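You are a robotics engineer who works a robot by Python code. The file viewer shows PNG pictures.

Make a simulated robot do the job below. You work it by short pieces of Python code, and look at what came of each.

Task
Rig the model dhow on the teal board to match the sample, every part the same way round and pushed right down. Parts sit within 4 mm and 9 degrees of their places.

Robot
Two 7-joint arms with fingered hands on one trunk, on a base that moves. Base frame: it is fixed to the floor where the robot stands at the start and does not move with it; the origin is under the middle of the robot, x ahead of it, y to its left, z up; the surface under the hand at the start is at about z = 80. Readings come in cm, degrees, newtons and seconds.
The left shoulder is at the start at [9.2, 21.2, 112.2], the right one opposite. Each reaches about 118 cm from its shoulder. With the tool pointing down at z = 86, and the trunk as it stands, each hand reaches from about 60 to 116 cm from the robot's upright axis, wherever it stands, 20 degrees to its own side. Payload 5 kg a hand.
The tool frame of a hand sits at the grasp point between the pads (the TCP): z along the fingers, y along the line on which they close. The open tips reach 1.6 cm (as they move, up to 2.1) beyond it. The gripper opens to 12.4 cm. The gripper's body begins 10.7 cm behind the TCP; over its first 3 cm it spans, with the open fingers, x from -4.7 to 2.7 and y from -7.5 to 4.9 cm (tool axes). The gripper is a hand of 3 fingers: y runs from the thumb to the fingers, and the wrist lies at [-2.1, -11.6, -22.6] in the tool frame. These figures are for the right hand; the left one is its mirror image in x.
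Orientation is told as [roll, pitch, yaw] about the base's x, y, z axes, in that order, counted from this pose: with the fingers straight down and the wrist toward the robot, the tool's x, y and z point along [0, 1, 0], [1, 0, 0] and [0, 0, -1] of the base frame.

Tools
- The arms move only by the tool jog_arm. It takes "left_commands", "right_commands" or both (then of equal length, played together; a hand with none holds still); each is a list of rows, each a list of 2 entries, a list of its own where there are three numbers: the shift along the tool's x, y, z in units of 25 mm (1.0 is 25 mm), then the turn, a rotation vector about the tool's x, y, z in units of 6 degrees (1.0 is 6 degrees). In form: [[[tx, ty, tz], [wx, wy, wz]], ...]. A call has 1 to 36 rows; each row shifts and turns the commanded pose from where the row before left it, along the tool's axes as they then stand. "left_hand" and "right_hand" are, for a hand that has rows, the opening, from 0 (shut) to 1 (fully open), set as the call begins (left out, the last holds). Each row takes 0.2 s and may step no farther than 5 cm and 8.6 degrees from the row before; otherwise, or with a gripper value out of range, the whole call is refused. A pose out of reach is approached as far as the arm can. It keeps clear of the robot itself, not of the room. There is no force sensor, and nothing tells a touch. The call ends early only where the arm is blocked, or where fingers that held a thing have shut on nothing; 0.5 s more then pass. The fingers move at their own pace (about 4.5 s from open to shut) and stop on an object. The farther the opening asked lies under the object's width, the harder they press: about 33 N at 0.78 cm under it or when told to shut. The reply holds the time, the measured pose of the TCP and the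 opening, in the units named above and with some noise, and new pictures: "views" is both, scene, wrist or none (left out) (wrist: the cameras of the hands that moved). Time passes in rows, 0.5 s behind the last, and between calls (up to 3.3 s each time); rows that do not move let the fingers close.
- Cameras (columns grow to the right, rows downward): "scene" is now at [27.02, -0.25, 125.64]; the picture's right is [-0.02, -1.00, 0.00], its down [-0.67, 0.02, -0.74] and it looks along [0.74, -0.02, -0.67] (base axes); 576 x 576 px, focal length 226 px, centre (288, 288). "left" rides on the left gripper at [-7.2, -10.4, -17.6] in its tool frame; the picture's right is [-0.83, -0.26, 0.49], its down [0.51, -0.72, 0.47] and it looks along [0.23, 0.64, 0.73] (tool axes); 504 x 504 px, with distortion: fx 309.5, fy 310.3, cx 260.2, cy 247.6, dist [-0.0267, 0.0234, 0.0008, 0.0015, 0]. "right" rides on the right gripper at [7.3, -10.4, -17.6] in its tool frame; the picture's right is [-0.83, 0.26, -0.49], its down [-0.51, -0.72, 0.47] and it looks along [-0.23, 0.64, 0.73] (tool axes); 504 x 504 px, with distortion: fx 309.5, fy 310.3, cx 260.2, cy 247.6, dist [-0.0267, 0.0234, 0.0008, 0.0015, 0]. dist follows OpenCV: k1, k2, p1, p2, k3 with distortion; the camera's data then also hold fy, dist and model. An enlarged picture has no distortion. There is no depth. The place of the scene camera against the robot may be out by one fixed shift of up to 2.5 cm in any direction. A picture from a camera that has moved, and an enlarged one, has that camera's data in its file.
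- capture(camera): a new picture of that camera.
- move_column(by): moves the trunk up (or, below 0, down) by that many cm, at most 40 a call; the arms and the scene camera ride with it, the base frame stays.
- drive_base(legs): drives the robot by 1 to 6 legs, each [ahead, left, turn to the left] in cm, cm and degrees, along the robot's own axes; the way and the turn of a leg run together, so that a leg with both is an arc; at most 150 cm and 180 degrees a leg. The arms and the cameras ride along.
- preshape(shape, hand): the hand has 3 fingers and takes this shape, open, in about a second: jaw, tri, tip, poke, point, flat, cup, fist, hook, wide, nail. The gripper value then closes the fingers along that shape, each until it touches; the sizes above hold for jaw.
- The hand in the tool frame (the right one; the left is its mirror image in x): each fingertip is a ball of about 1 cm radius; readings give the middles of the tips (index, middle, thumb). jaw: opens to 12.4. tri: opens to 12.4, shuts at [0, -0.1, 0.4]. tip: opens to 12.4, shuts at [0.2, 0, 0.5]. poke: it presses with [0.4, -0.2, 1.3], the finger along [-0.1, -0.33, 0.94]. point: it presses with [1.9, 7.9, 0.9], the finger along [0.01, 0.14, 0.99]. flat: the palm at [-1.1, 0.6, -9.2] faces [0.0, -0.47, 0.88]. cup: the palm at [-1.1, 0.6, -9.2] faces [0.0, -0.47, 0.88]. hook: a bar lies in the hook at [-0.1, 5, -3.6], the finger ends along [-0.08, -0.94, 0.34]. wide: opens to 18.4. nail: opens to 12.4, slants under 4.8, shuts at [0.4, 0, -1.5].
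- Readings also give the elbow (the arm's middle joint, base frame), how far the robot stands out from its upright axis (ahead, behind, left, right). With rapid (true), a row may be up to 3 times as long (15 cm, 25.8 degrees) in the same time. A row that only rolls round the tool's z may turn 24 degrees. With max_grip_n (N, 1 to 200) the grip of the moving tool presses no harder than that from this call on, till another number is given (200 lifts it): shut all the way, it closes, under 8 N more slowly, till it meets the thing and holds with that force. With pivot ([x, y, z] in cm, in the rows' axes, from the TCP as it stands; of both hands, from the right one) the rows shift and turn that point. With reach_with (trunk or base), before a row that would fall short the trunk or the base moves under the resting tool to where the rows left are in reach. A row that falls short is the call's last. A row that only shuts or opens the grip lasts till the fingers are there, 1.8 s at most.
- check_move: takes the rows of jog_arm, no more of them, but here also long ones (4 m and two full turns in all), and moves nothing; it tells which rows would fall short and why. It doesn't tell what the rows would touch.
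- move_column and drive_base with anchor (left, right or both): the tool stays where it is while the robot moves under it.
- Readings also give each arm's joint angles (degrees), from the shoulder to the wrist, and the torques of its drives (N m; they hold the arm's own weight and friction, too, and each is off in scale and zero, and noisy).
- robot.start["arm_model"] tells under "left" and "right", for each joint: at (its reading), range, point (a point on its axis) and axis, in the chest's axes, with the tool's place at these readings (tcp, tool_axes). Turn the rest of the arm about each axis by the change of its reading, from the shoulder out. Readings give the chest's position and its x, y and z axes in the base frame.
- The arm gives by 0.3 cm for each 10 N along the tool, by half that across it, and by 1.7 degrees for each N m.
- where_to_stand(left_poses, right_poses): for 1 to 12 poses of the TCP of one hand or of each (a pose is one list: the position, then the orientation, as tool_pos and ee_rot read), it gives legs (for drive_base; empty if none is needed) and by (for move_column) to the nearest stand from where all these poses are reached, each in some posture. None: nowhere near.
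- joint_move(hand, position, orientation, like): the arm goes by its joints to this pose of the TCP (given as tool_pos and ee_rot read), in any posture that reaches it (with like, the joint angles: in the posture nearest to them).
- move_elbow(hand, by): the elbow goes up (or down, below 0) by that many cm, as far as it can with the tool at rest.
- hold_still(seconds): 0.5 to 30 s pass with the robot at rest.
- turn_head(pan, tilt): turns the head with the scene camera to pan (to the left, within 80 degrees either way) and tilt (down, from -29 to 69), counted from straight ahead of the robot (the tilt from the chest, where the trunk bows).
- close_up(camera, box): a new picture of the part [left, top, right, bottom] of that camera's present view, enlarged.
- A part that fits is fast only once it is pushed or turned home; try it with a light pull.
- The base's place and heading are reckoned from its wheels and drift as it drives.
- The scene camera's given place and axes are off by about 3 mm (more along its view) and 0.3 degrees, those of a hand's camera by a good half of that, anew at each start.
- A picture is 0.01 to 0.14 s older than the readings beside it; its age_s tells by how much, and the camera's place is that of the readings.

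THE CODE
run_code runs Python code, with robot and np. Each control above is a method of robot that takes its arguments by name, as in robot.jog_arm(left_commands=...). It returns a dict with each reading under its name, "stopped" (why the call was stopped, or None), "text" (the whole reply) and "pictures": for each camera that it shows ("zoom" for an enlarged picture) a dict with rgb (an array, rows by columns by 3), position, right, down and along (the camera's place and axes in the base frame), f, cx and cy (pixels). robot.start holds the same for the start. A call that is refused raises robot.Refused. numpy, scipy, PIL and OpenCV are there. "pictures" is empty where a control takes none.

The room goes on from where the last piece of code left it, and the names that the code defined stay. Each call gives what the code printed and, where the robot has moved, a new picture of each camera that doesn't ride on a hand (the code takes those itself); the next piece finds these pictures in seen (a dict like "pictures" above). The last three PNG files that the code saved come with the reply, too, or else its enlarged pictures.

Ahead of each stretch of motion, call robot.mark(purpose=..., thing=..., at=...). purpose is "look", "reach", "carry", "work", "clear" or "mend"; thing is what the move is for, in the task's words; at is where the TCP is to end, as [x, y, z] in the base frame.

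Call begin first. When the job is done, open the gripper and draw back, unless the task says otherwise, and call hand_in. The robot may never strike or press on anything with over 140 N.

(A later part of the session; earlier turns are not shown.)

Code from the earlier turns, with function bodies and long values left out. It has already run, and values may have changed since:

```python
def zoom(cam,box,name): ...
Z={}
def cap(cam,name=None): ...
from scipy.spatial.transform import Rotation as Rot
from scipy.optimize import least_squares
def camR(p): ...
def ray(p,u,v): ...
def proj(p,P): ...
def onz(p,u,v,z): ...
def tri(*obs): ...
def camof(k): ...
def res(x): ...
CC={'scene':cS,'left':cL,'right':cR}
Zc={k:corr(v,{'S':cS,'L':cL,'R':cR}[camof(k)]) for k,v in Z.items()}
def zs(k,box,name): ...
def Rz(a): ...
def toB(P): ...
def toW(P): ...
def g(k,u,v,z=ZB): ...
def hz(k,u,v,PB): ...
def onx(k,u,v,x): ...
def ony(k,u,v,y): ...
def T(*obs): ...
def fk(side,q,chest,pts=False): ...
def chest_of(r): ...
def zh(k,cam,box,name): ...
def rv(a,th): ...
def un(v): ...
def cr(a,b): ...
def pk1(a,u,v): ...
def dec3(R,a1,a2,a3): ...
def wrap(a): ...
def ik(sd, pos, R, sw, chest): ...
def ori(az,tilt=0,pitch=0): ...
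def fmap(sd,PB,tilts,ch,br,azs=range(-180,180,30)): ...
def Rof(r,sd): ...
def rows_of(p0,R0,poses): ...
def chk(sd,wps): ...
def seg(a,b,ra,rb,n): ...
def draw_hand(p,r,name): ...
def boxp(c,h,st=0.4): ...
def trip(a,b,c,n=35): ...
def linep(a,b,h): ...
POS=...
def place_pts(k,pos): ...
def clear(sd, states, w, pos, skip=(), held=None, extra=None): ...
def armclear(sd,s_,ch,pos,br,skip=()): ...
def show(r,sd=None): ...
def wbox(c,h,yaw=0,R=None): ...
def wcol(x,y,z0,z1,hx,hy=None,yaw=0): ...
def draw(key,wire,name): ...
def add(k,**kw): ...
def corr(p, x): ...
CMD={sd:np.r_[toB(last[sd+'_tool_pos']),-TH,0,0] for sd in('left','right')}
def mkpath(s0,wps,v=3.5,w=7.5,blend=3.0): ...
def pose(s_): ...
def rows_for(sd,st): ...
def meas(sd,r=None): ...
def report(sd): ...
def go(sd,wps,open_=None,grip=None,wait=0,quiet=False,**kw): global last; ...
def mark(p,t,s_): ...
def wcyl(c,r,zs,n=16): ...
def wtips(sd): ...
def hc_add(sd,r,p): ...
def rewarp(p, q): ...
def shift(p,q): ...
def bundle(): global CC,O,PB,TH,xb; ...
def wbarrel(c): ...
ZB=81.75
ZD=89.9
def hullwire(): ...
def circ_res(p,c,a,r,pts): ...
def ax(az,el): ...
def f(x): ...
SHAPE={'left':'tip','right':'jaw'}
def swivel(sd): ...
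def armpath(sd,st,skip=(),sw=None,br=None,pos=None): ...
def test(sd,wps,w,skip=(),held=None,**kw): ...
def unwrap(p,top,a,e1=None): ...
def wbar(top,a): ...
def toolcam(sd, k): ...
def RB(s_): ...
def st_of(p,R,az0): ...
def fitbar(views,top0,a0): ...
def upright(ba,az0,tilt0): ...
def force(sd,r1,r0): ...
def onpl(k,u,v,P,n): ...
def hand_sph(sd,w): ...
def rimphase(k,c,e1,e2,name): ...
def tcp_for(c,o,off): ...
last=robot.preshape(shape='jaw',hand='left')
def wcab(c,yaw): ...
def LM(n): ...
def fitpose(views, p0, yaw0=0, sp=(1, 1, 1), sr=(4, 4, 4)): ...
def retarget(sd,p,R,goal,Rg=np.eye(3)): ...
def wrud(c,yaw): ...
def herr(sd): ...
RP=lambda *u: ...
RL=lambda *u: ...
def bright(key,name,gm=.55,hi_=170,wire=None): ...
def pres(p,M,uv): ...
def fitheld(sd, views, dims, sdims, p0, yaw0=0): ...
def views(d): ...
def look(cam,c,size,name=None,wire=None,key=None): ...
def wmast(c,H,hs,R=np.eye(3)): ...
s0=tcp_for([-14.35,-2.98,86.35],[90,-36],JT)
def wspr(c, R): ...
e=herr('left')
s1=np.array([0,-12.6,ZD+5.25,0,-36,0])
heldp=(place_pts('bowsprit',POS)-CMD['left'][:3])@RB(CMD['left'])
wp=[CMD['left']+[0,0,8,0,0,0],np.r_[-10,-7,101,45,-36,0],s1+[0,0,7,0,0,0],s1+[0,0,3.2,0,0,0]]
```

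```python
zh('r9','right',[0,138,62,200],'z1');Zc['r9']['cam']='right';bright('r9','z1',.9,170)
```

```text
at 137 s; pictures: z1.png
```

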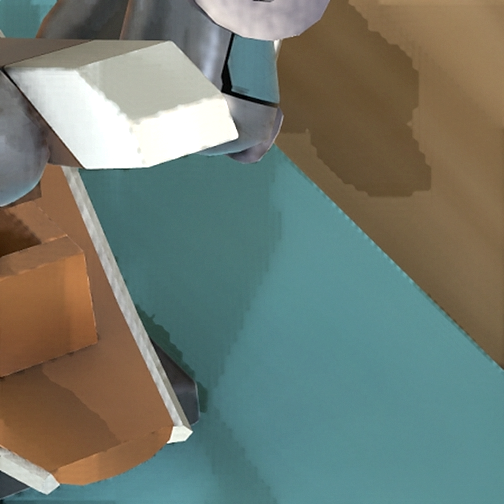

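```python
PROF={'heel':(.6,2.5),'w':(-2.8,5.7),'wb':(-4.3,5.2),'tip':(-4.6,7.3),'end':(-5.5,7.3),'endb':(-5.75,6.7),'low':(-1.3,2.5)};PN=list(PROF)
def bp(n,d):
    sg=1 if 'L' in n else -1;i=PN.index(n.replace('L','').replace('R',''));return np.array([sg*d[0],d[3+2*i],d[4+2*i]])
HV={'t24':dict(heelL=(198,431),heelR=(265,443),wL=(259,171),wR=(326,185),wRb=(368,152),tipL=(291,35),tipR=(358,47),endL=(317,5),endR=(382,18),endRb=(393,38),lowR=(316,380)),
'h2':dict(heelL=(202,421),heelR=(266,433),wL=(253,189),wR=(318,201),wRb=(338,170),tipL=(278,67),tipR=(341,80),endL=(294,38),endR=(357,50)),
'l37':dict(wL=(196,206),wR=(221,284),wRb=(322,283),tipL=(332,113),tipR=(361,190),endL=(398,106),endR=(429,182),endRb=(439,205))}
PV={'l40':dict(wL=(187,201),wRb=(312,276),tipL=(321,108),tipR=(351,186),endL=(388,100),endR=(419,176),endRb=(429,200)),
't27':dict(heelR=(151,291),lowR=(229,306),wR=(302,167),wRb=(368,206),tipR=(382,105),tipL=(393,80),endL=(441,90),endRb=(438,147),endLb=(452,119)),'t26':dict(lowR=(412,41)),
'r9':dict(wR=(4,68),wRb=(84,169),tipR=(82,69),tipL=(172,40),endR=(128,125),endL=(221,93),endRb=(143,168),endLb=(239,137))}
allk=list(HV)+list(PV)+['l41'];cams=sorted({tuple(Z[k]['position']) for k in allk});d0=np.r_[.65,.64,.69,np.array(list(PROF.values())).ravel()];nd=len(d0)
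def f(x):
    d=x[12:12+nd];of=lambda k:x[12+nd+3*cams.index(tuple(Z[k]['position'])):][:3];r=[];h,hi=d[1],d[2]
    R1=Rot.from_rotvec(np.radians(x[3:6])).as_matrix();R0=Rot.from_rotvec(np.radians(x[9:12])).as_matrix()@Rz(90)
    for k in HV:
        for n,uv in HV[k].items(): r+=pres(Zc[k],R0@bp(n,d)+x[6:9]+of(k),uv)
    for k in PV:
        for n,uv in PV[k].items(): r+=pres(Zc[k],R1@bp(n,d)+x[:3]+of(k),uv)
    for M,uv in[((-h,h,0),(197,243)),((-h,-h,0),(340,281)),((h,-h,0),(389,200)),(((-h,-h,0),(-h,-h,2)),(351,30)),(((-h,h,0),(-h,h,2)),(203,5)),(((h,-h,0),(h,-h,2)),(394,45))]: r+=pres(Zc['t26'],np.array(M)@R1.T+x[:3]+of('t26'),uv)
    z=ZD+2.37
    for k,M,uv in[('t26',(-hi,-10+hi,z),(190,368)),('t26',(-hi,-10-hi,z),(338,392)),('t26',(hi,-10-hi,z),(390,308)),('t26',(hi,-10+hi,z),(246,285)),('t26','bowNA',(134,381)),('t26','bowNF',(369,420)),('t26','bowFF',(449,294)),('t26','bowFA',(215,259)),('t27','bowNAb',(126,527)),('t27','bowNFb',(217,545)),('l41','bowNAb',(83,284)),('l41','bowNFb',(264,243)),('r9','bowFF',(84,250)),('r9','bowFFb',(98,343)),('r9',(hi,-10-hi,z),(42,244))]:
        r+=pres(Zc[k],(LM(M) if isinstance(M,str) else np.array(M))+of(k),uv)
    return np.r_[np.array(r)/2,(x[6:9]-[-17,-3,ZB])/.15,x[9:12]/2,(d-d0)/.3,x[12+nd:]/.13]
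s=least_squares(f,np.r_[0,-10,93.1,0,0,0,-17,-3,ZB,0,0,0,d0,np.zeros(3*len(cams))],loss='soft_l1',f_scale=1.5)
print(s.x[:12],np.sqrt(np.diag(np.linalg.inv(s.jac.T@s.jac)))[:6],s.x[12:12+nd],s.x[12+nd:],s.fun.std(),np.abs(s.fun).max())
p,R=s.x[:3],Rot.from_rotvec(np.radians(s.x[3:6])).as_matrix();s1=retarget('left',p,R,[0,-10,ZD]);print(s1)
```

```text
[  0.13 -10.01  93.35   3.46   0.03   0.03 -16.99  -2.97  81.83  -0.05   3.82  -0.19] [0.05 0.02 0.04 0.42 0.44 0.42] [ 0.63  0.65  0.69  0.6   2.42 -2.47  5.79 -4.01  5.38 -4.07  7.59 -5.03  7.57 -5.33  6.96 -1.19  2.41] [ 0.01 -0.03  0.04  0.05  0.   -0.   -0.    0.   -0.02  0.15  0.01  0.03 -0.    0.05  0.04  0.02 -0.03 -0.04] 0.7324951682834997 2.8836771218893773
[ -0.13 -12.28  95.05  -0.03 -39.46  -0.03]
at 137 s; pictures: none, as the robot has not moved
```

```python
ref=last
go('left',[s1+[0,0,2.58,0,0,0]],v=.6,w=3);print('F',force('left',last,ref))
look('scene',[0,-10,92.6],4,key='t28');bright('t28','z2',.9,170);
```

```text
left t 138.6 stop None cmd [ -0.13 -12.28  97.63  -0.03 -39.46  -0.03] err [ 0.    0.18 -0.19  0.11  0.06 -0.27] w 1.04
   tips [[-0.95, 1.31, 0.4], [1.53, 1.33, 0.47], [-0.02, -1.62, 0.36]] elbow [-50.  27. 115.] chest [4.53, -13.35, 113.62]
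   q [129.3, 41.4, -95.6, 95.6, 99.1, -35.5, 46.4] tq [40.88, -0.93, 18.56, -0.69, 0.15, 1.46, -0.26]
F [ 0.7  0.6 -0.1]
at 139 s; pictures: scene, z2.png
```

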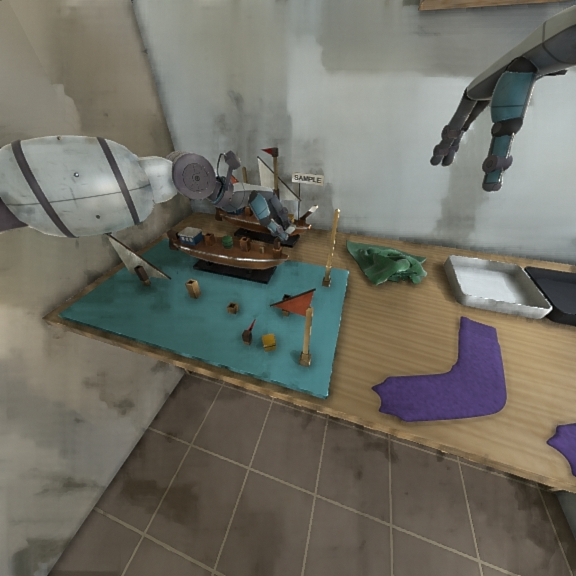

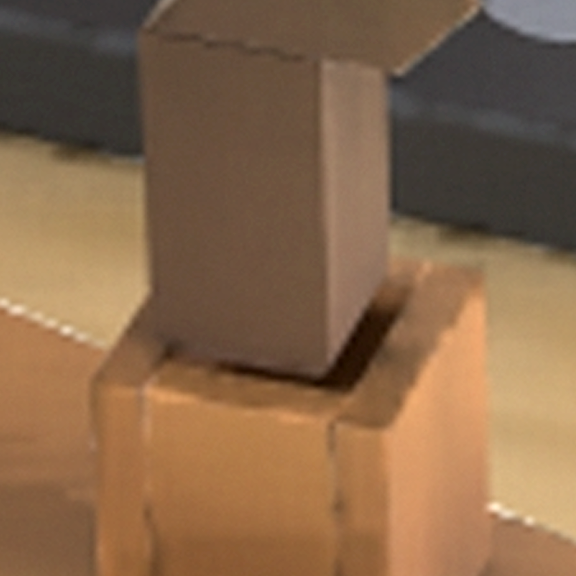

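```python
s1=s1+[0,-.1,0,0,0,0]
go('left',[s1+[0,0,2.58,0,0,0],s1+[0,0,1.9,0,0,0]],v=.3,blend=.02);print('F',force('left',last,ref))
look('scene',[0,-10,92.6],5,key='t28');bright('t28','z2',.9,170);
```

```text
left t 139.8 stop None cmd [ -0.13 -12.38  96.95  -0.03 -39.46  -0.03] err [ 0.18  0.21 -0.14  0.11  0.06 -0.27] w 1.04
   tips [[-0.95, 1.31, 0.4], [1.53, 1.33, 0.47], [-0.02, -1.62, 0.36]] elbow [-49.  27. 115.] chest [4.53, -13.35, 113.62]
   q [128.9, 41.2, -95.7, 95.6, 98.5, -35.1, 46.6] tq [40.36, -0.82, 19.33, -0.33, 0.07, 1.55, -0.36]
F [ 0.3  0.4 -0.2]
at 140 s; pictures: scene, z2.png
```

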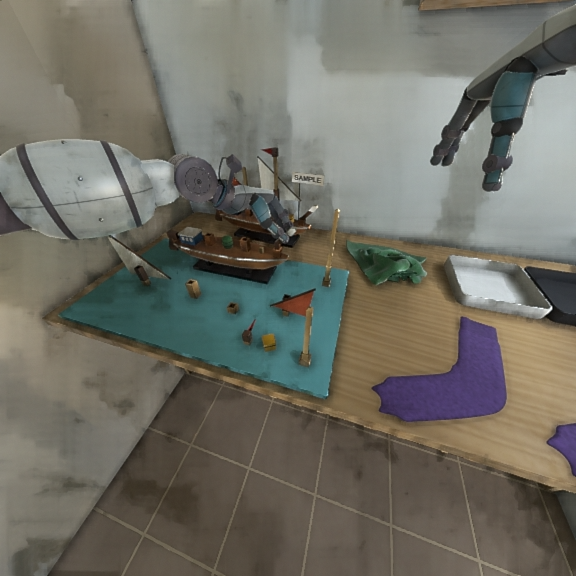

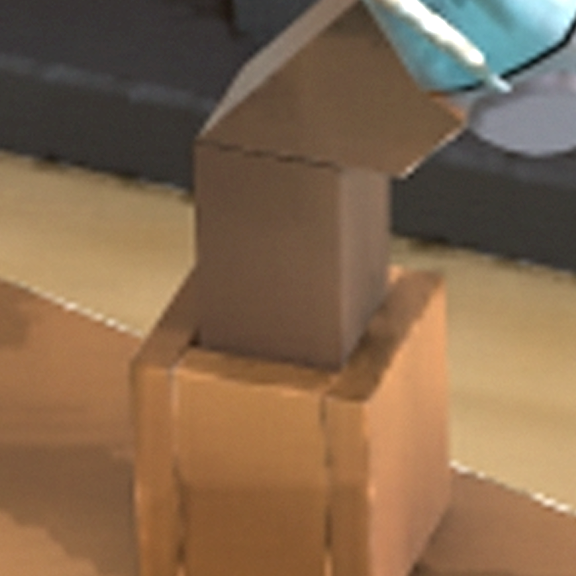

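```python
mark('work','bowsprit',s1)
go('left',[s1+[0,0,-.2,0,0,0]],v=.9);print('F',force('left',last,ref))
POS['bowsprit']=([0,-10,ZD],0)
look('scene',[0,-10.5,92.6],7,key='t28');bright('t28','z1',.9,170);look('scene',[22.8,-11,91],7,key='t29');bright('t29','z2',.9,170)
look('scene',[-24.5,-16.1,83],7,'z3',None,'t30');
```

```text
left t 141.2 stop None cmd [ -0.13 -12.38  94.85  -0.03 -39.46  -0.03] err [-0.01  0.24  0.11  0.11  0.16 -0.47] w 1.0
   tips [[-0.95, 1.31, 0.4], [1.53, 1.33, 0.47], [-0.07, -1.43, 0.33]] elbow [-49.  26. 114.] chest [4.48, -13.36, 113.63]
   q [127.2, 41.4, -95.8, 95.7, 97.3, -33.9, 46.4] tq [36.01, 1.57, 15.32, -0.56, -0.28, 0.23, -0.5]
F [ 2.3 -1.7  4.3]
at 141 s; pictures: scene, z1.png, z2.png, z3.png
```

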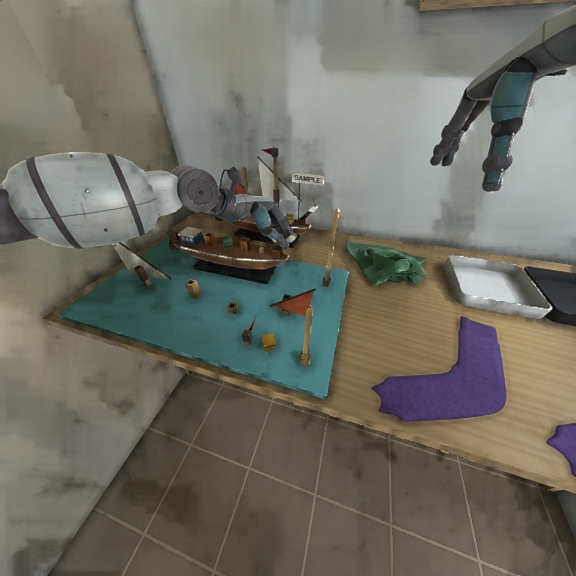

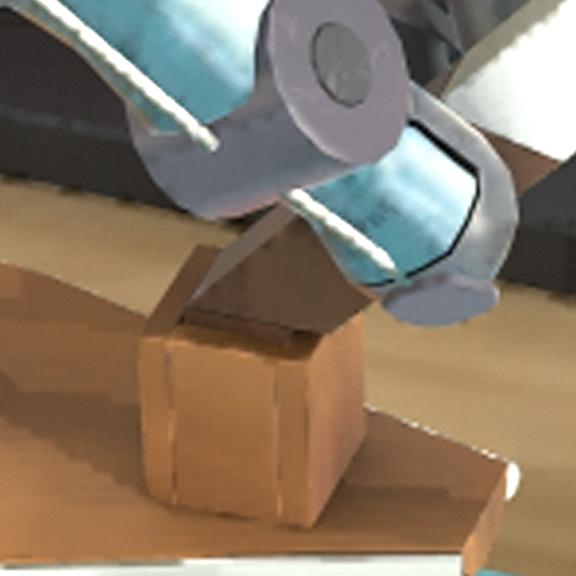

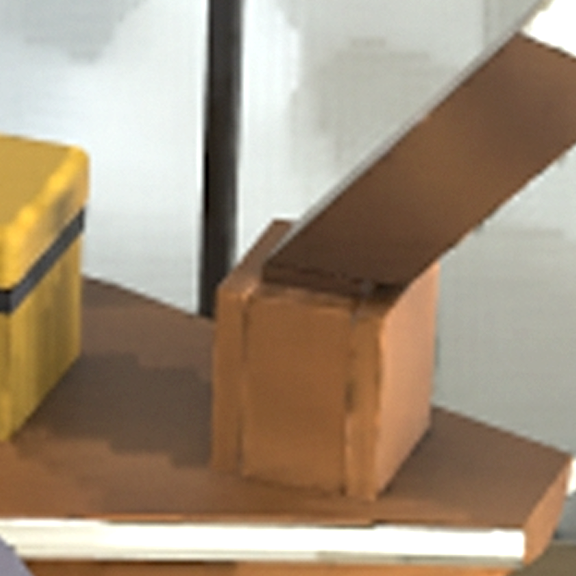

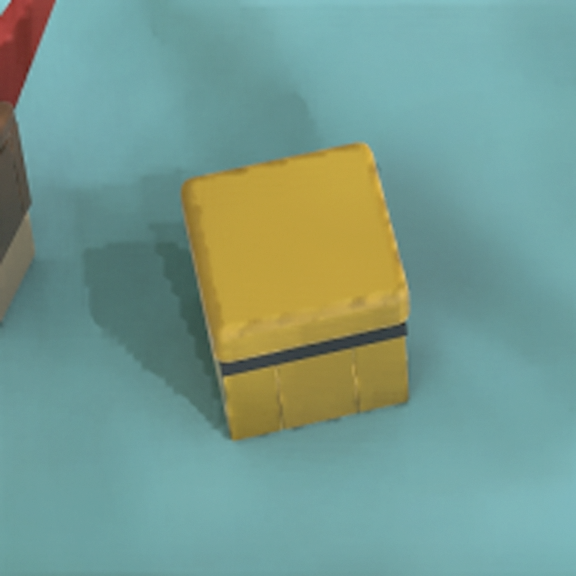

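```python
mark('clear','bowsprit',CMD['left']+[-2,2,7,0,0,0])
go('left',[CMD['left']+[0,0,.25,0,0,0]],open_=3.6,v=.8,wait=4,quiet=True)
go('left',[CMD['left']+[0,2,4,0,0,0],[-5,-12,106,0,-25,0]],quiet=True)
mark('reach','short mast',[-26,-25,97.3])
last=robot.preshape(shape='tip',hand='left');SHAPE['left']='tip'
TIP=np.array([-.1,-.05,.42])
print(g('t30',233,441,ZB),g('t30',409,403,ZB),[g('t30',u,v,ZB+2.6) for u,v in[(181,181),(370,141),(410,295),(218,333)]])
for az,t in((0,0),(0,-12),(-90,0)):
    s0=tcp_for([-26,-25,ZB+15.2],[az,t],TIP);s1=tcp_for([0,12,ZD+15.2],[0,t],TIP)
    wp=[s0+[0,0,7,0,0,0],s0]
    test('left',wp,4,['mizzen'],blend=4)
    test('left',wp+[s0+[0,0,5,0,0,0],np.r_[-22,-12,110,s1[3:]],s1+[0,0,6,0,0,0],s1],3.4,['mizzen'],blend=4)
look('scene',[0,-11,93.5],12,'z1');
```

```text
[-26.34 -15.83  81.75] [-25.02 -18.02  81.75] [array([-24.09, -14.34,  84.35]), array([-22.64, -16.68,  84.35]), array([-24.93, -18.1 ,  84.35]), array([-26.29, -15.78,  84.35])]
12 rows; every row is in reach {} 
   arm ('swivel', (8, 8, 8, 8), array([138.,  31., -91., 136.,  66., -84.,  89.]), array([-44.,  21., 122.]), {})
27 rows; every row is in reach {} 
   arm ('swivel', (8, 8, 8, 8), array([ 145.,   44., -103.,   86.,   89.,  -59.,   26.]), array([-54.,  27., 125.]), {})
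12 rows; every row is in reach {} 
   arm ('swivel', (8, 8, 8, 8), array([139.,  38., -94., 137.,  65., -71.,  92.]), array([-49.,  25., 122.]), {})
27 rows; every row is in reach {} 
   arm ('swivel', (8, 8, 8, 8), array([ 145.,   46., -104.,   82.,  103.,  -54.,   21.]), array([-55.,  28., 124.]), {})
17 rows; every row is in reach {} 
   arm ('swivel', (8, 8, 8, 8), array([138.,  37., -96., 118., 121., -55., -35.]), array([-47.,  24., 122.]), {})
39 rows; every row is in reach {} 
   arm ('swivel', (8, 8, 8, 8), array([ 145.,   44., -103.,   86.,   89.,  -59.,   26.]), array([-54.,  27., 125.]), {})
at 146 s; pictures: scene, z1.png
```

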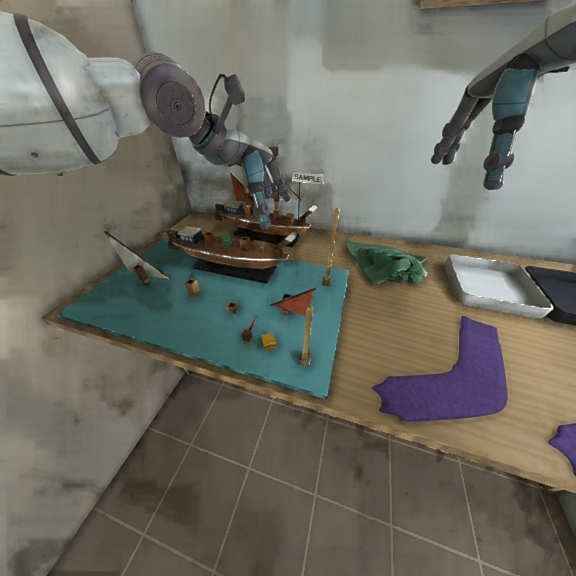

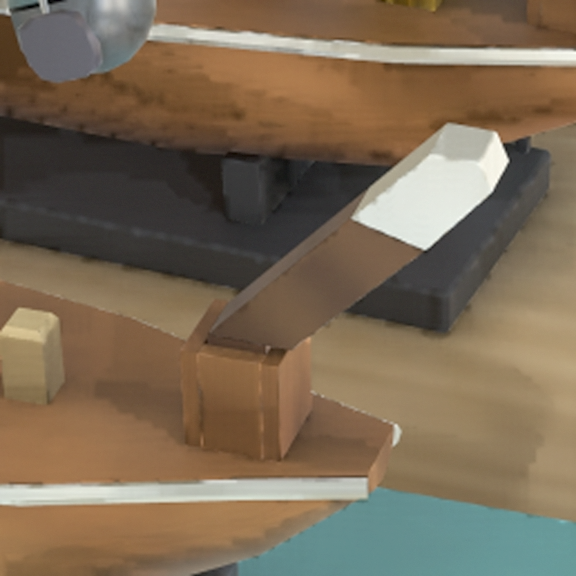

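```python
s0=tcp_for([-26,-25,ZB+15.2],[0,0],TIP)
go('left',[s0+[0,0,9,0,0,0],s0+[0,0,2.6,0,0,0]],open_=3.8,blend=5,wait=3);e=herr('left')
w=wmast([-26,-25,ZB],17.4,3.6)+wcol(-26,-25,ZB,ZB+2,1.09)+wtips('left')
look('left',[-26,-25,94],11,'z1',w,'l42');look('scene',[-26,-25,93],19,'z2',w,'t31');look('left',[-26,-25,98.5],5,'z3',None,'l43');
```

```text
left t 148.6 stop None cmd [-25.95 -24.9   99.97   0.     0.     0.  ] err [-0.07  0.01 -0.23 -0.02 -0.2   0.1 ] w 3.86
   tips [[-0.08, 2.94, 0.54], [1.34, -0.41, -5.63], [0.02, -3.02, 0.38]] elbow [-46.  20. 130.] chest [4.47, -13.33, 113.4]
   q [149.2, 31.2, -98.1, 135.3, 71.1, -76.5, 90.9] tq [31.0, -0.19, 14.49, -4.74, -1.11, 0.11, -0.3]
hand error [ 0.13 -0.06  0.  ] [-0.07  0.01 -0.23]
at 149 s; pictures: scene, z1.png, z2.png, z3.png
```

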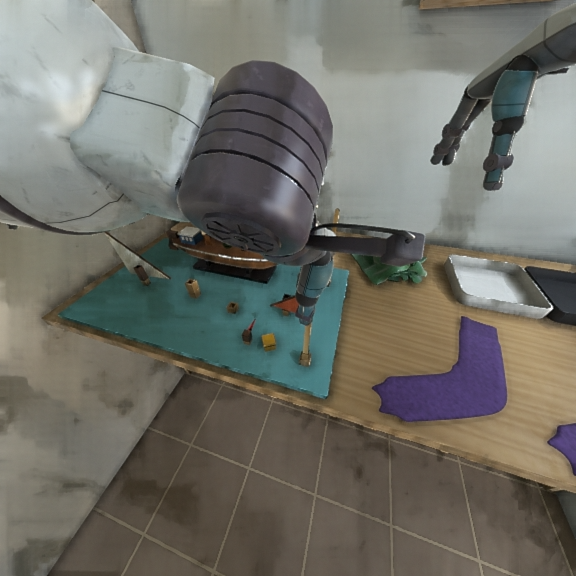

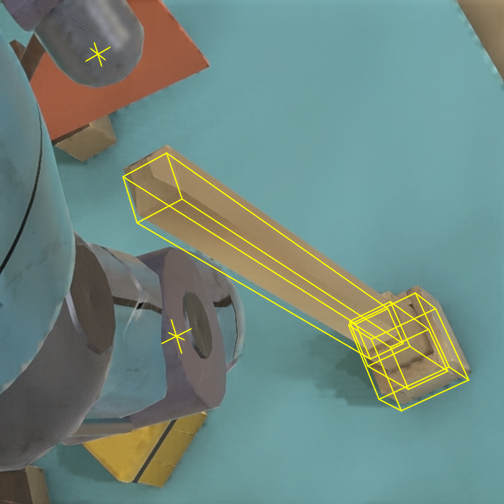

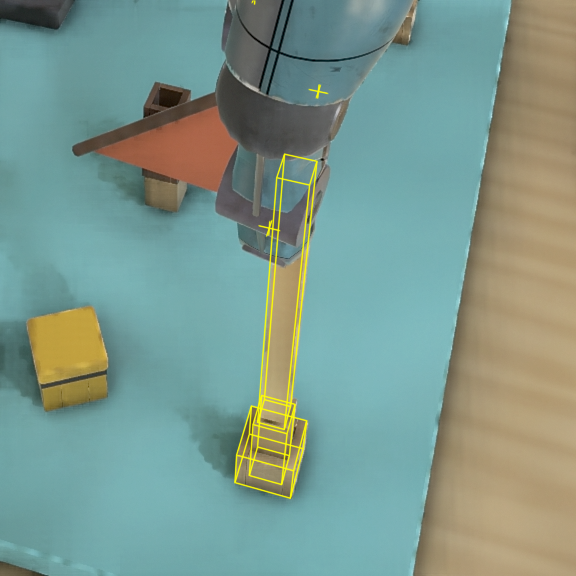

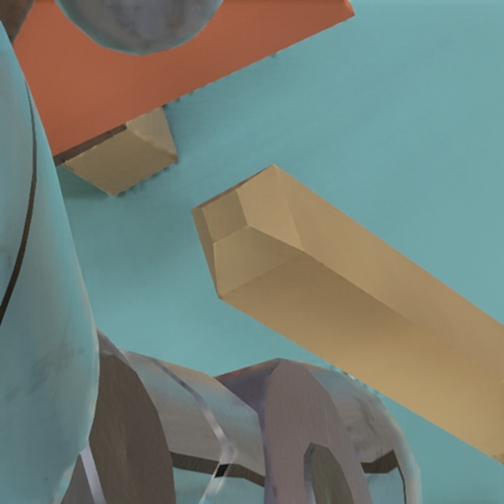

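```python
go('left',[s0+[.05,0,.1,0,0,0]],v=2.5,open_=2.6,quiet=True)
go('left',[],open_=0,grip=9,wait=4)
w=wmast([-26,-25,ZB],17.4,3.6)+wcol(-26,-25,ZB,ZB+2,1.09)+wtips('left')
look('left',[-26,-25,92],11,'z1',w,'l42');look('scene',[-26,-25,92],17,'z2',w,'t31');look('left',[-26,-25,97.5],6,'z3',None,'l43');
```

```text
left t 152.0 stop None cmd [-25.9  -24.9   97.47   0.     0.     0.  ] err [ 0.16  0.22 -0.17 -0.02 -0.2   0.1 ] w 0.39
   tips [[-0.37, 0.95, 0.65], [1.3, -0.4, -6.98], [0.0, -1.5, 0.23]] elbow [-46.  20. 128.] chest [4.46, -13.33, 113.4]
   q [146.9, 30.9, -99.6, 135.9, 67.4, -76.4, 92.3] tq [30.42, -1.26, 13.97, -3.68, -1.26, -0.03, -0.18]
at 152 s; pictures: scene, z1.png, z2.png, z3.png
```

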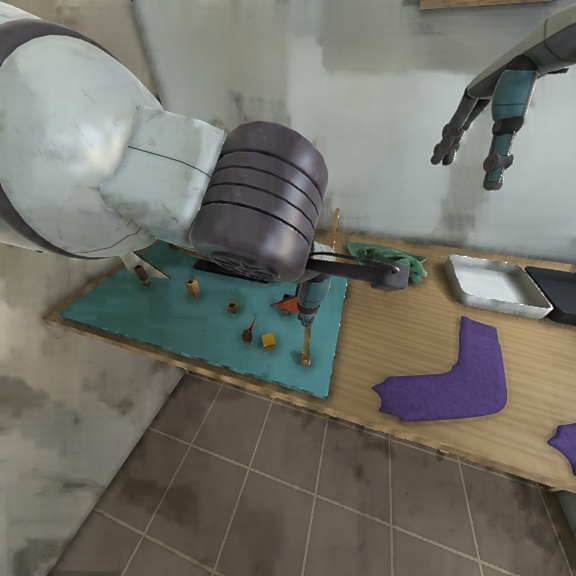

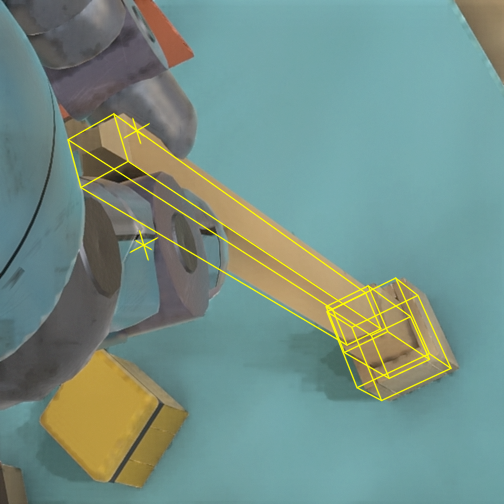

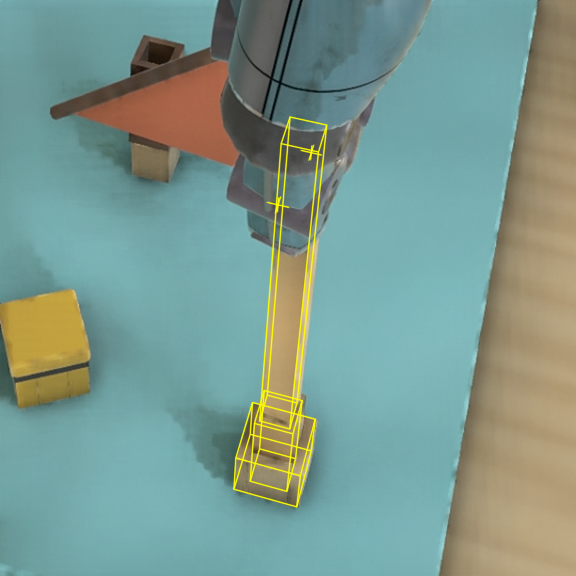

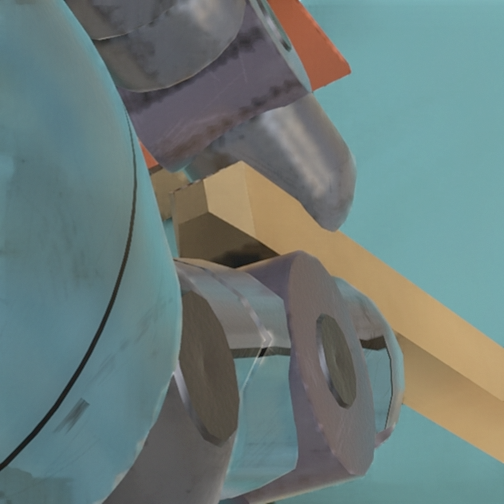

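```python
s1=tcp_for([0,12,ZD+15.2],[0,0],TIP)
mark('carry','short mast',s1)
def hz_(box,key,name=None):
    z=robot.close_up(camera='left',box=box)['pictures']['zoom'];Z[key]=z;Zc[key]=corr(z,CC['left']);Zc[key]['cam']='left'
    if name: draw(key,None,name)
hz_([235,280,295,340],'m0','z1')
go('left',[CMD['left']+[0,0,1,0,0,0]],v=.6)
hz_([235,280,295,340],'m1','z2');look('scene',[-26,-25,96],7,'z3',None,'t31');
```

```text
left t 153.1 stop None cmd [-25.9  -24.9   98.47   0.     0.     0.  ] err [ 0.18  0.11 -0.1  -0.02 -0.1   0.1 ] w 0.42
   tips [[-0.37, 0.95, 0.65], [1.33, -0.36, -6.96], [0.0, -1.5, 0.23]] elbow [-46.  20. 128.] chest [4.46, -13.33, 113.4]
   q [147.5, 31.1, -98.7, 135.5, 68.9, -76.6, 91.4] tq [30.76, 0.04, 14.21, -4.58, -1.2, -0.13, -0.2]
at 153 s; pictures: scene, z1.png, z2.png, z3.png
```

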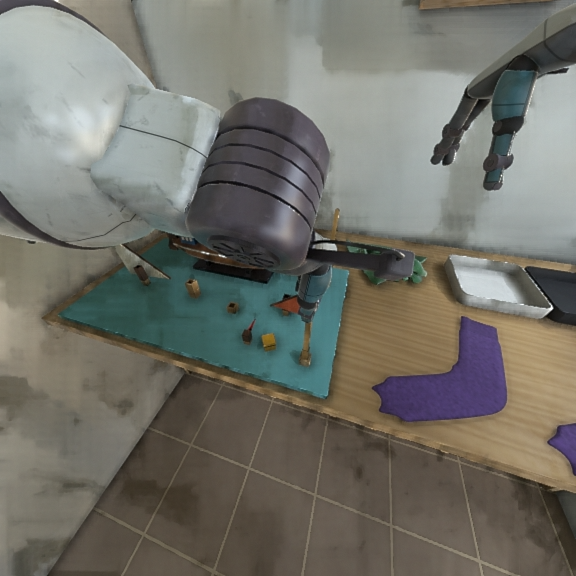

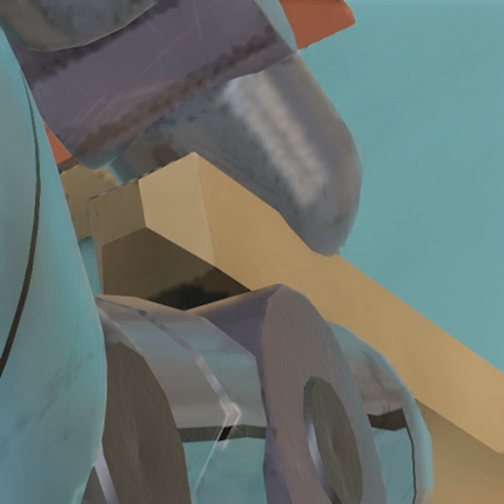

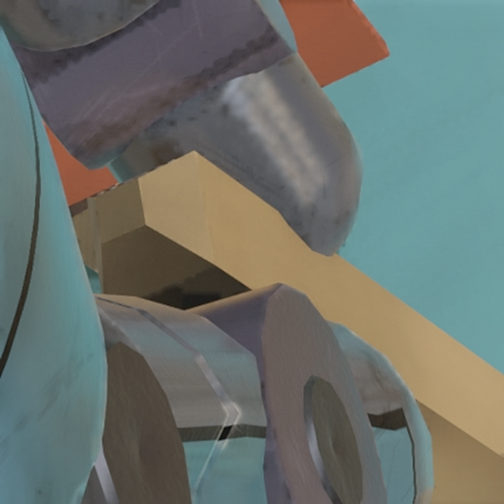

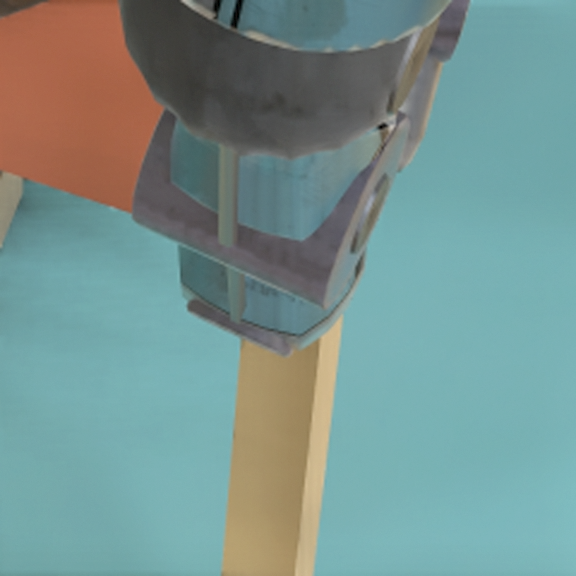

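```python
go('left',[CMD['left']+[0,0,2.5,0,0,0]],v=1.2)
hz_([235,280,295,340],'m1','z1');look('left',[-26,-25,86.5],7,'z2',None,'l44');look('scene',[-26,-25,89],12,'z3',None,'t32');
```

```text
left t 154.4 stop None cmd [-25.9  -24.9  100.97   0.     0.     0.  ] err [ 0.23  0.16 -0.11 -0.02 -0.1   0.1 ] w 0.49
   tips [[-0.22, 0.95, 0.41], [1.27, -0.35, -7.14], [0.0, -1.5, 0.23]] elbow [-47.  20. 130.] chest [4.46, -13.33, 113.42]
   q [149.5, 31.4, -97.0, 134.7, 72.3, -76.9, 89.8] tq [29.7, -0.5, 13.66, -4.95, -1.21, -0.02, -0.24]
at 154 s; pictures: scene, z1.png, z2.png, z3.png
```

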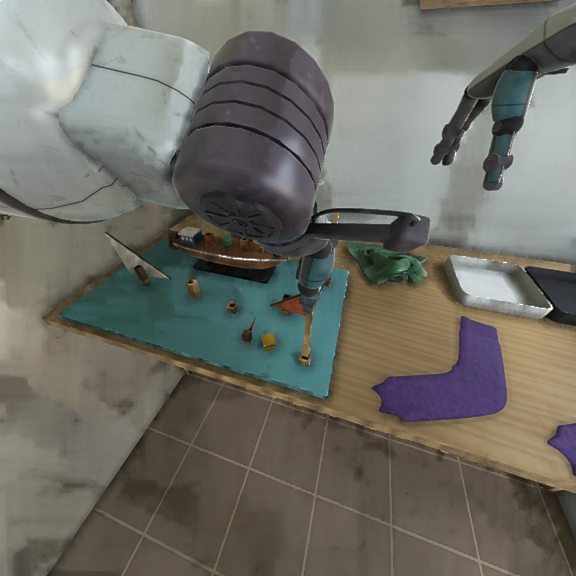

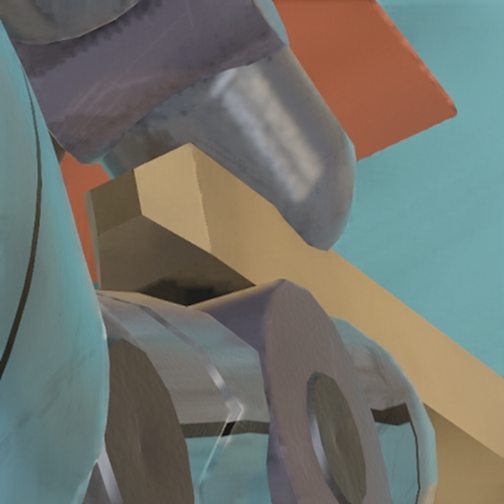

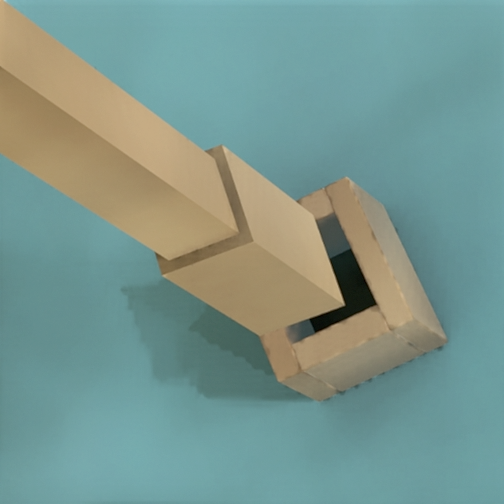

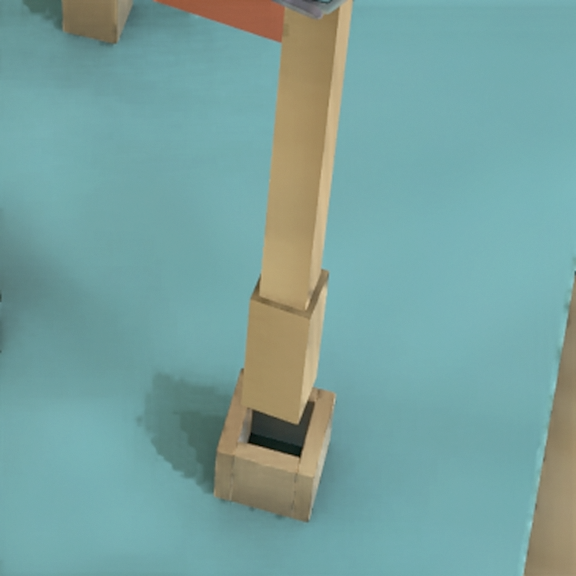

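```python
s1=np.array([.05,12.1,ZD+15.72,0,0,0])
heldp=(place_pts('mizzen',POS)+[0,0,3.5]-CMD['left'][:3])@RB(CMD['left'])
wp=[CMD['left']+[3,5,9,0,0,0],s1+[0,0,8,0,0,0],s1+[0,0,3.95,0,0,0]]
test('left',wp,1.2,['mizzen'],held=heldp,blend=5)
go('left',wp,blend=5)
hz_([235,280,295,340],'m1','z1');look('left',[0,12,94.3],6,'z2',None,'l45');look('scene',[0,12,94.3],8,'z3',None,'t33');
```

```text
18 rows; every row is in reach {'held-hull': 0.8, 'held-cabin': 3.4} 
   arm ('swivel', (16, 16, 16, 16), array([ 155.,   42., -113.,   84.,   98.,  -56.,   23.]), array([-54.,  26., 130.]), {})
left t 158.4 stop None cmd [  0.05  12.1  109.57   0.     0.     0.  ] err [ 0.19  0.13 -0.05 -0.02  0.   -0.4 ] w 0.49
   tips [[-0.22, 0.95, 0.41], [1.27, -0.35, -7.14], [-0.07, -1.49, 0.31]] elbow [-53.  27. 123.] chest [4.55, -13.3, 113.29]
   q [141.3, 44.0, -91.9, 83.4, 86.8, -66.5, 23.7] tq [40.13, -4.39, 17.09, -1.94, -0.46, 1.07, -0.15]
at 158 s; pictures: scene, z1.png, z2.png, z3.png
```

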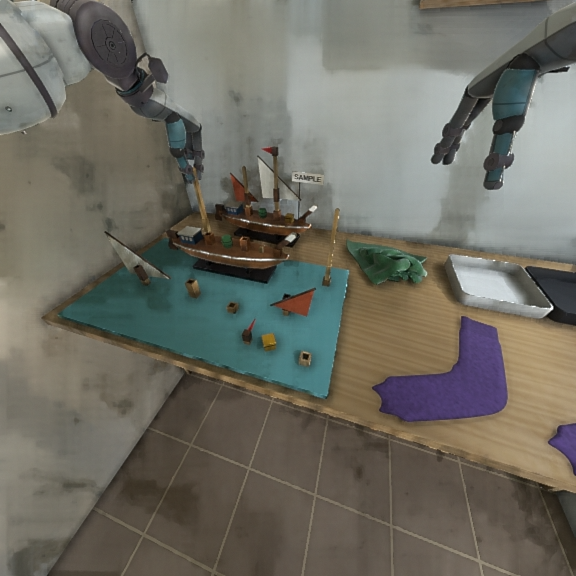

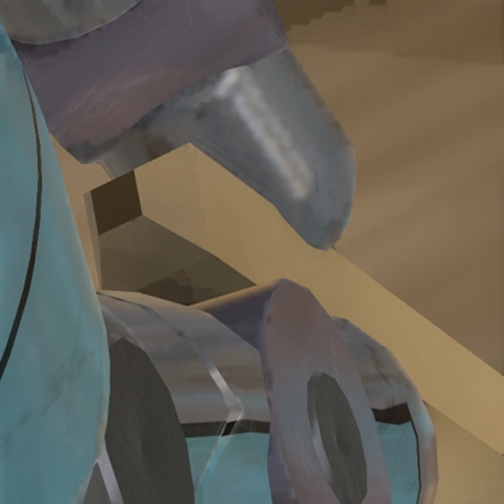

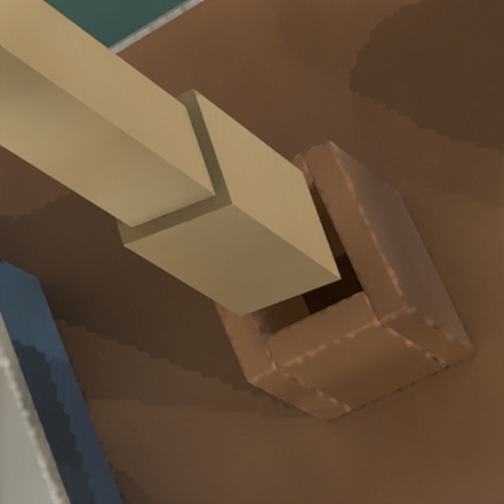

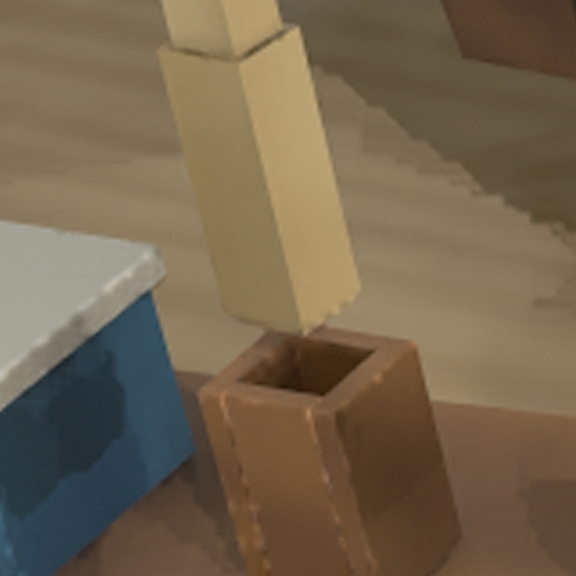

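```python
def cn(c,h,z): return (h if c[0]=='F' else -h,h if c[1]=='A' else -h,z)
def inn(n,c,hi=.69):
    P=LM(n+c);y={'main':0,'miz':12,'bow':-10}[n];return np.array(cn(c,hi,P[2]))+[0,y,0]
def views(d):
    h,hs,Ht,hi=d
    return [('m1','l45',[(cn('FF',.5,Ht),(191,143)),(cn('NF',.5,Ht),(210,251)),(cn('FA',.5,Ht),(85,191))],[]),
    ('t33','l45',[(cn('NA',h,0),(225,313)),(cn('NF',h,0),(303,334)),(cn('FF',h,0),(360,290)),(cn('NA',h,hs),(159,46)),(cn('NF',h,hs),(238,62)),(cn('FF',h,hs),(300,26))],[(inn('miz','NA',hi),(235,381)),(inn('miz','NF',hi),(325,396)),(inn('miz','FF',hi),(379,348)),(inn('miz','FA',hi),(294,334)),('mizNA',(199,392)),('mizFF',(416,341)),('mizFFb',(462,537))]),
    ('l45','l45',[(cn('NF',h,0),(341,279)),(cn('FF',h,0),(299,170)),(cn('NA',h,0),(240,316)),(cn('NF',h,hs),(229,204)),(cn('FF',h,hs),(194,89)),(cn('NA',h,hs),(125,246))],[(inn('miz','NA',hi),(268,336)),(inn('miz','NF',hi),(363,290)),('mizNA',(250,382)),('mizFF',(331,140)),('mizNFb',(476,352)),('mizNAb',(326,422))])]
p,R=fitheld('left',views,[.65,3.8,16.8,.69],[.04,.3,.3,.03],[0,12,93.8])
s1=retarget('left',p,R,[0,12,ZD]);print(s1)
```

```text
pos [-0.05 11.93 94.09] rot [-0.16  1.26 -4.69] +- [0.02 0.02 0.03 0.21 0.28 0.53] dims [ 0.65  3.85 16.95  0.69] cam [ 0.02  0.01  0.02  0.13 -0.06 -0.18] max res 2.1 30 rms 0.76
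[ -0.25  12.12 105.38   4.68   0.11  -1.26]
at 158 s; pictures: none, as the robot has not moved
```

```python
ref=last
go('left',[s1+[0,0,3.42,0,0,0]],v=.6,w=3);print('F',force('left',last,ref))
look('left',[0,12,93.3],3.8,'z2',None,'l45');look('scene',[0,12,93.3],4,'z3',None,'t33');
def solve_off(obs,P):
    # obs: (key, pixel of the part's centre, pixel of the target's centre); gives the move that brings them together
    A=[];b=[]
    for k,a,t in obs:
        q0=proj(Zc[k],toW(P))[0];A.append(np.array([(proj(Zc[k],toW(np.array(P)+e*.1))[0]-q0)/.1 for e in np.eye(3)]).T);b.append(np.mean(np.atleast_2d(t),0)-np.mean(np.atleast_2d(a),0))
    A=np.vstack(A);b=np.concatenate(b);x=np.linalg.lstsq(A,b,rcond=None)[0];print('move',x,'res',A@x-b);return x
```

```text
left t 159.6 stop None cmd [ -0.25  12.12 108.8    4.68   0.11  -1.26] err [ 0.13  0.07 -0.07 -0.11 -0.01 -0.24] w 0.49
   tips [[-0.22, 0.95, 0.41], [1.27, -0.35, -7.14], [-0.07, -1.49, 0.31]] elbow [-53.  28. 123.] chest [4.55, -13.29, 113.29]
   q [141.5, 44.9, -92.9, 86.5, 82.6, -66.3, 31.0] tq [40.16, -5.63, 17.85, -2.08, -0.55, 0.92, -0.13]
F [ 0.6 -0.4 -0.6]
at 160 s; pictures: scene, z2.png, z3.png
```

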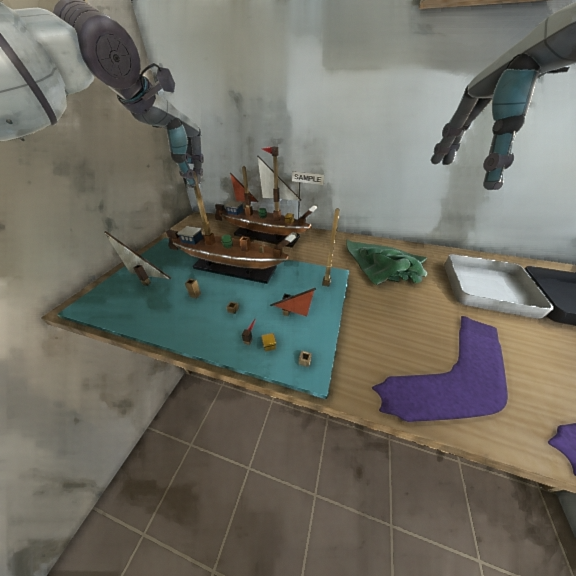

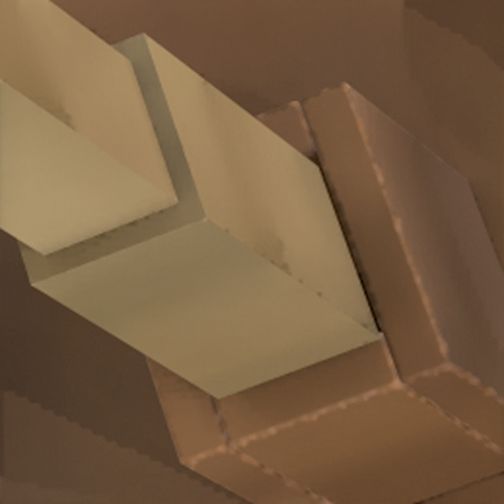

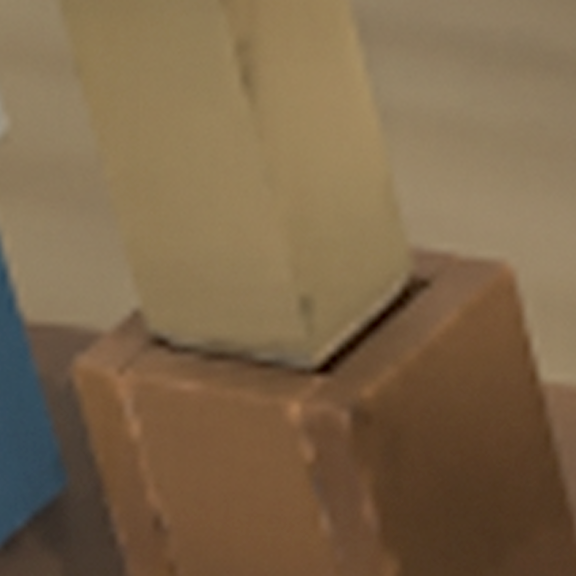

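```python
d=solve_off([('l45',[(318,165),(218,398)],[(180,464),(346,82)]),('t33',[(147,337),(415,273)],[(72,362),(511,260),(146,343),(436,278)])],[0,12,93.1])
s1=s1+np.r_[d[:2],0,0,0,0]
go('left',[s1+[0,0,3.42,0,0,0],s1+[0,0,2.8,0,0,0]],v=.3,blend=.02);print('F',force('left',last,ref))
look('left',[0,12,93.3],4.5,'z2',None,'l45');look('scene',[0,12,93.8],6,'z3',None,'t33');
```

```text
move [ 0.11  0.03 -0.11] res [ 0.99 -1.5  -1.56  0.42]
left t 160.8 stop None cmd [ -0.14  12.15 108.18   4.68   0.11  -1.26] err [ 0.21  0.02 -0.04 -0.11  0.09 -0.24] w 0.49
   tips [[-0.22, 0.95, 0.41], [1.27, -0.35, -7.14], [-0.07, -1.49, 0.31]] elbow [-53.  28. 122.] chest [4.55, -13.3, 113.29]
   q [141.0, 44.9, -93.0, 86.6, 82.2, -65.9, 31.1] tq [39.52, -4.12, 17.62, -2.37, -0.56, 1.13, -0.17]
F [-0.3 -0.3 -0.2]
at 161 s; pictures: scene, z2.png, z3.png
```

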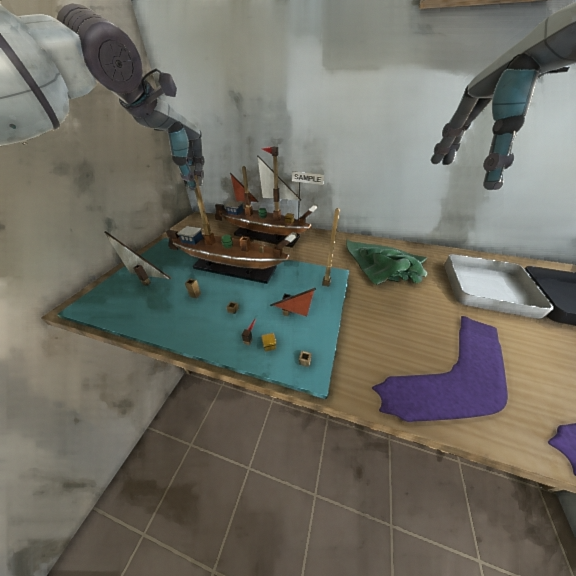

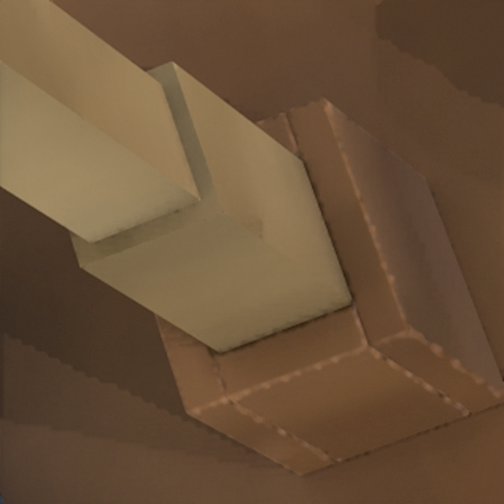

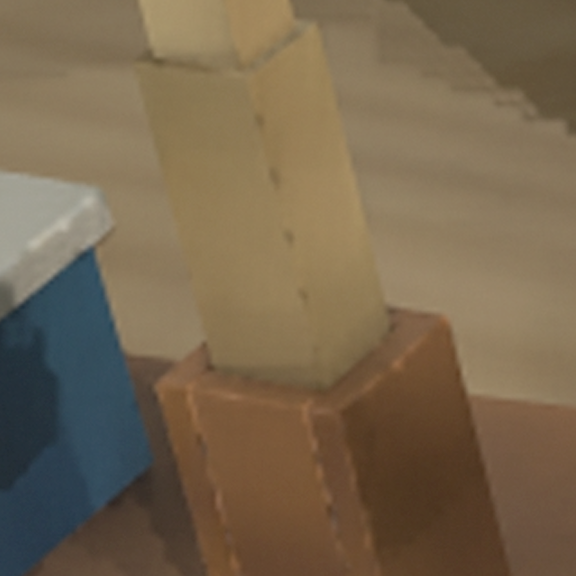

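```python
mark('work','short mast',s1)
go('left',[s1+[0,0,-.2,0,0,0]],v=1.0);print('F',force('left',last,ref))
POS['mizzen']=([0,12,ZD],0);POS['crate']=([-24.53,-16.24,ZB],31.1)
look('scene',[0,12,92.8],6,'z1',wcol(0,12,ZD+3.18,ZD+3.85,.65),'t33');
s0=tcp_for([-24.53,-16.24,ZB+1.6],[31.1,0],np.array([-.15,-.15,.42]))
wp=[CMD['left']+[0,0,6.5,0,0,0],np.r_[-15,-5,106,20,0,0],s0+[0,0,11,0,0,0],s0+[0,0,3.2,0,0,0]]
test('left',wp,4.4,[],blend=4);print(clear('left',[s0],4.2,POS,['crate']))
```

```text
left t 162.5 stop None cmd [ -0.14  12.15 105.18   4.68   0.11  -1.26] err [ 0.15  0.02  0.06 -0.11 -0.01 -0.14] w 0.55
   tips [[-0.22, 0.95, 0.41], [1.27, -0.35, -7.14], [-0.07, -1.49, 0.31]] elbow [-54.  28. 121.] chest [4.39, -13.36, 113.34]
   q [139.5, 45.6, -93.8, 87.9, 80.6, -63.9, 32.3] tq [36.19, -4.72, 15.22, -1.69, -0.17, 0.48, -0.29]
F [0.9 0.2 3.9]
18 rows; every row is in reach {'table': 3.7, 'crate': 1.8, 'mizzen': 1.5, 'flag': 2.9} 
   arm ('swivel', (2, 2, 2, 2), array([ 124.,   34.,  -94.,  135.,   53., -101.,  111.]), array([-45.,  23., 112.]), {})
{'table': 0.6, 'red': 3.7, 'flag': 2.2}
at 162 s; pictures: scene, z1.png
```

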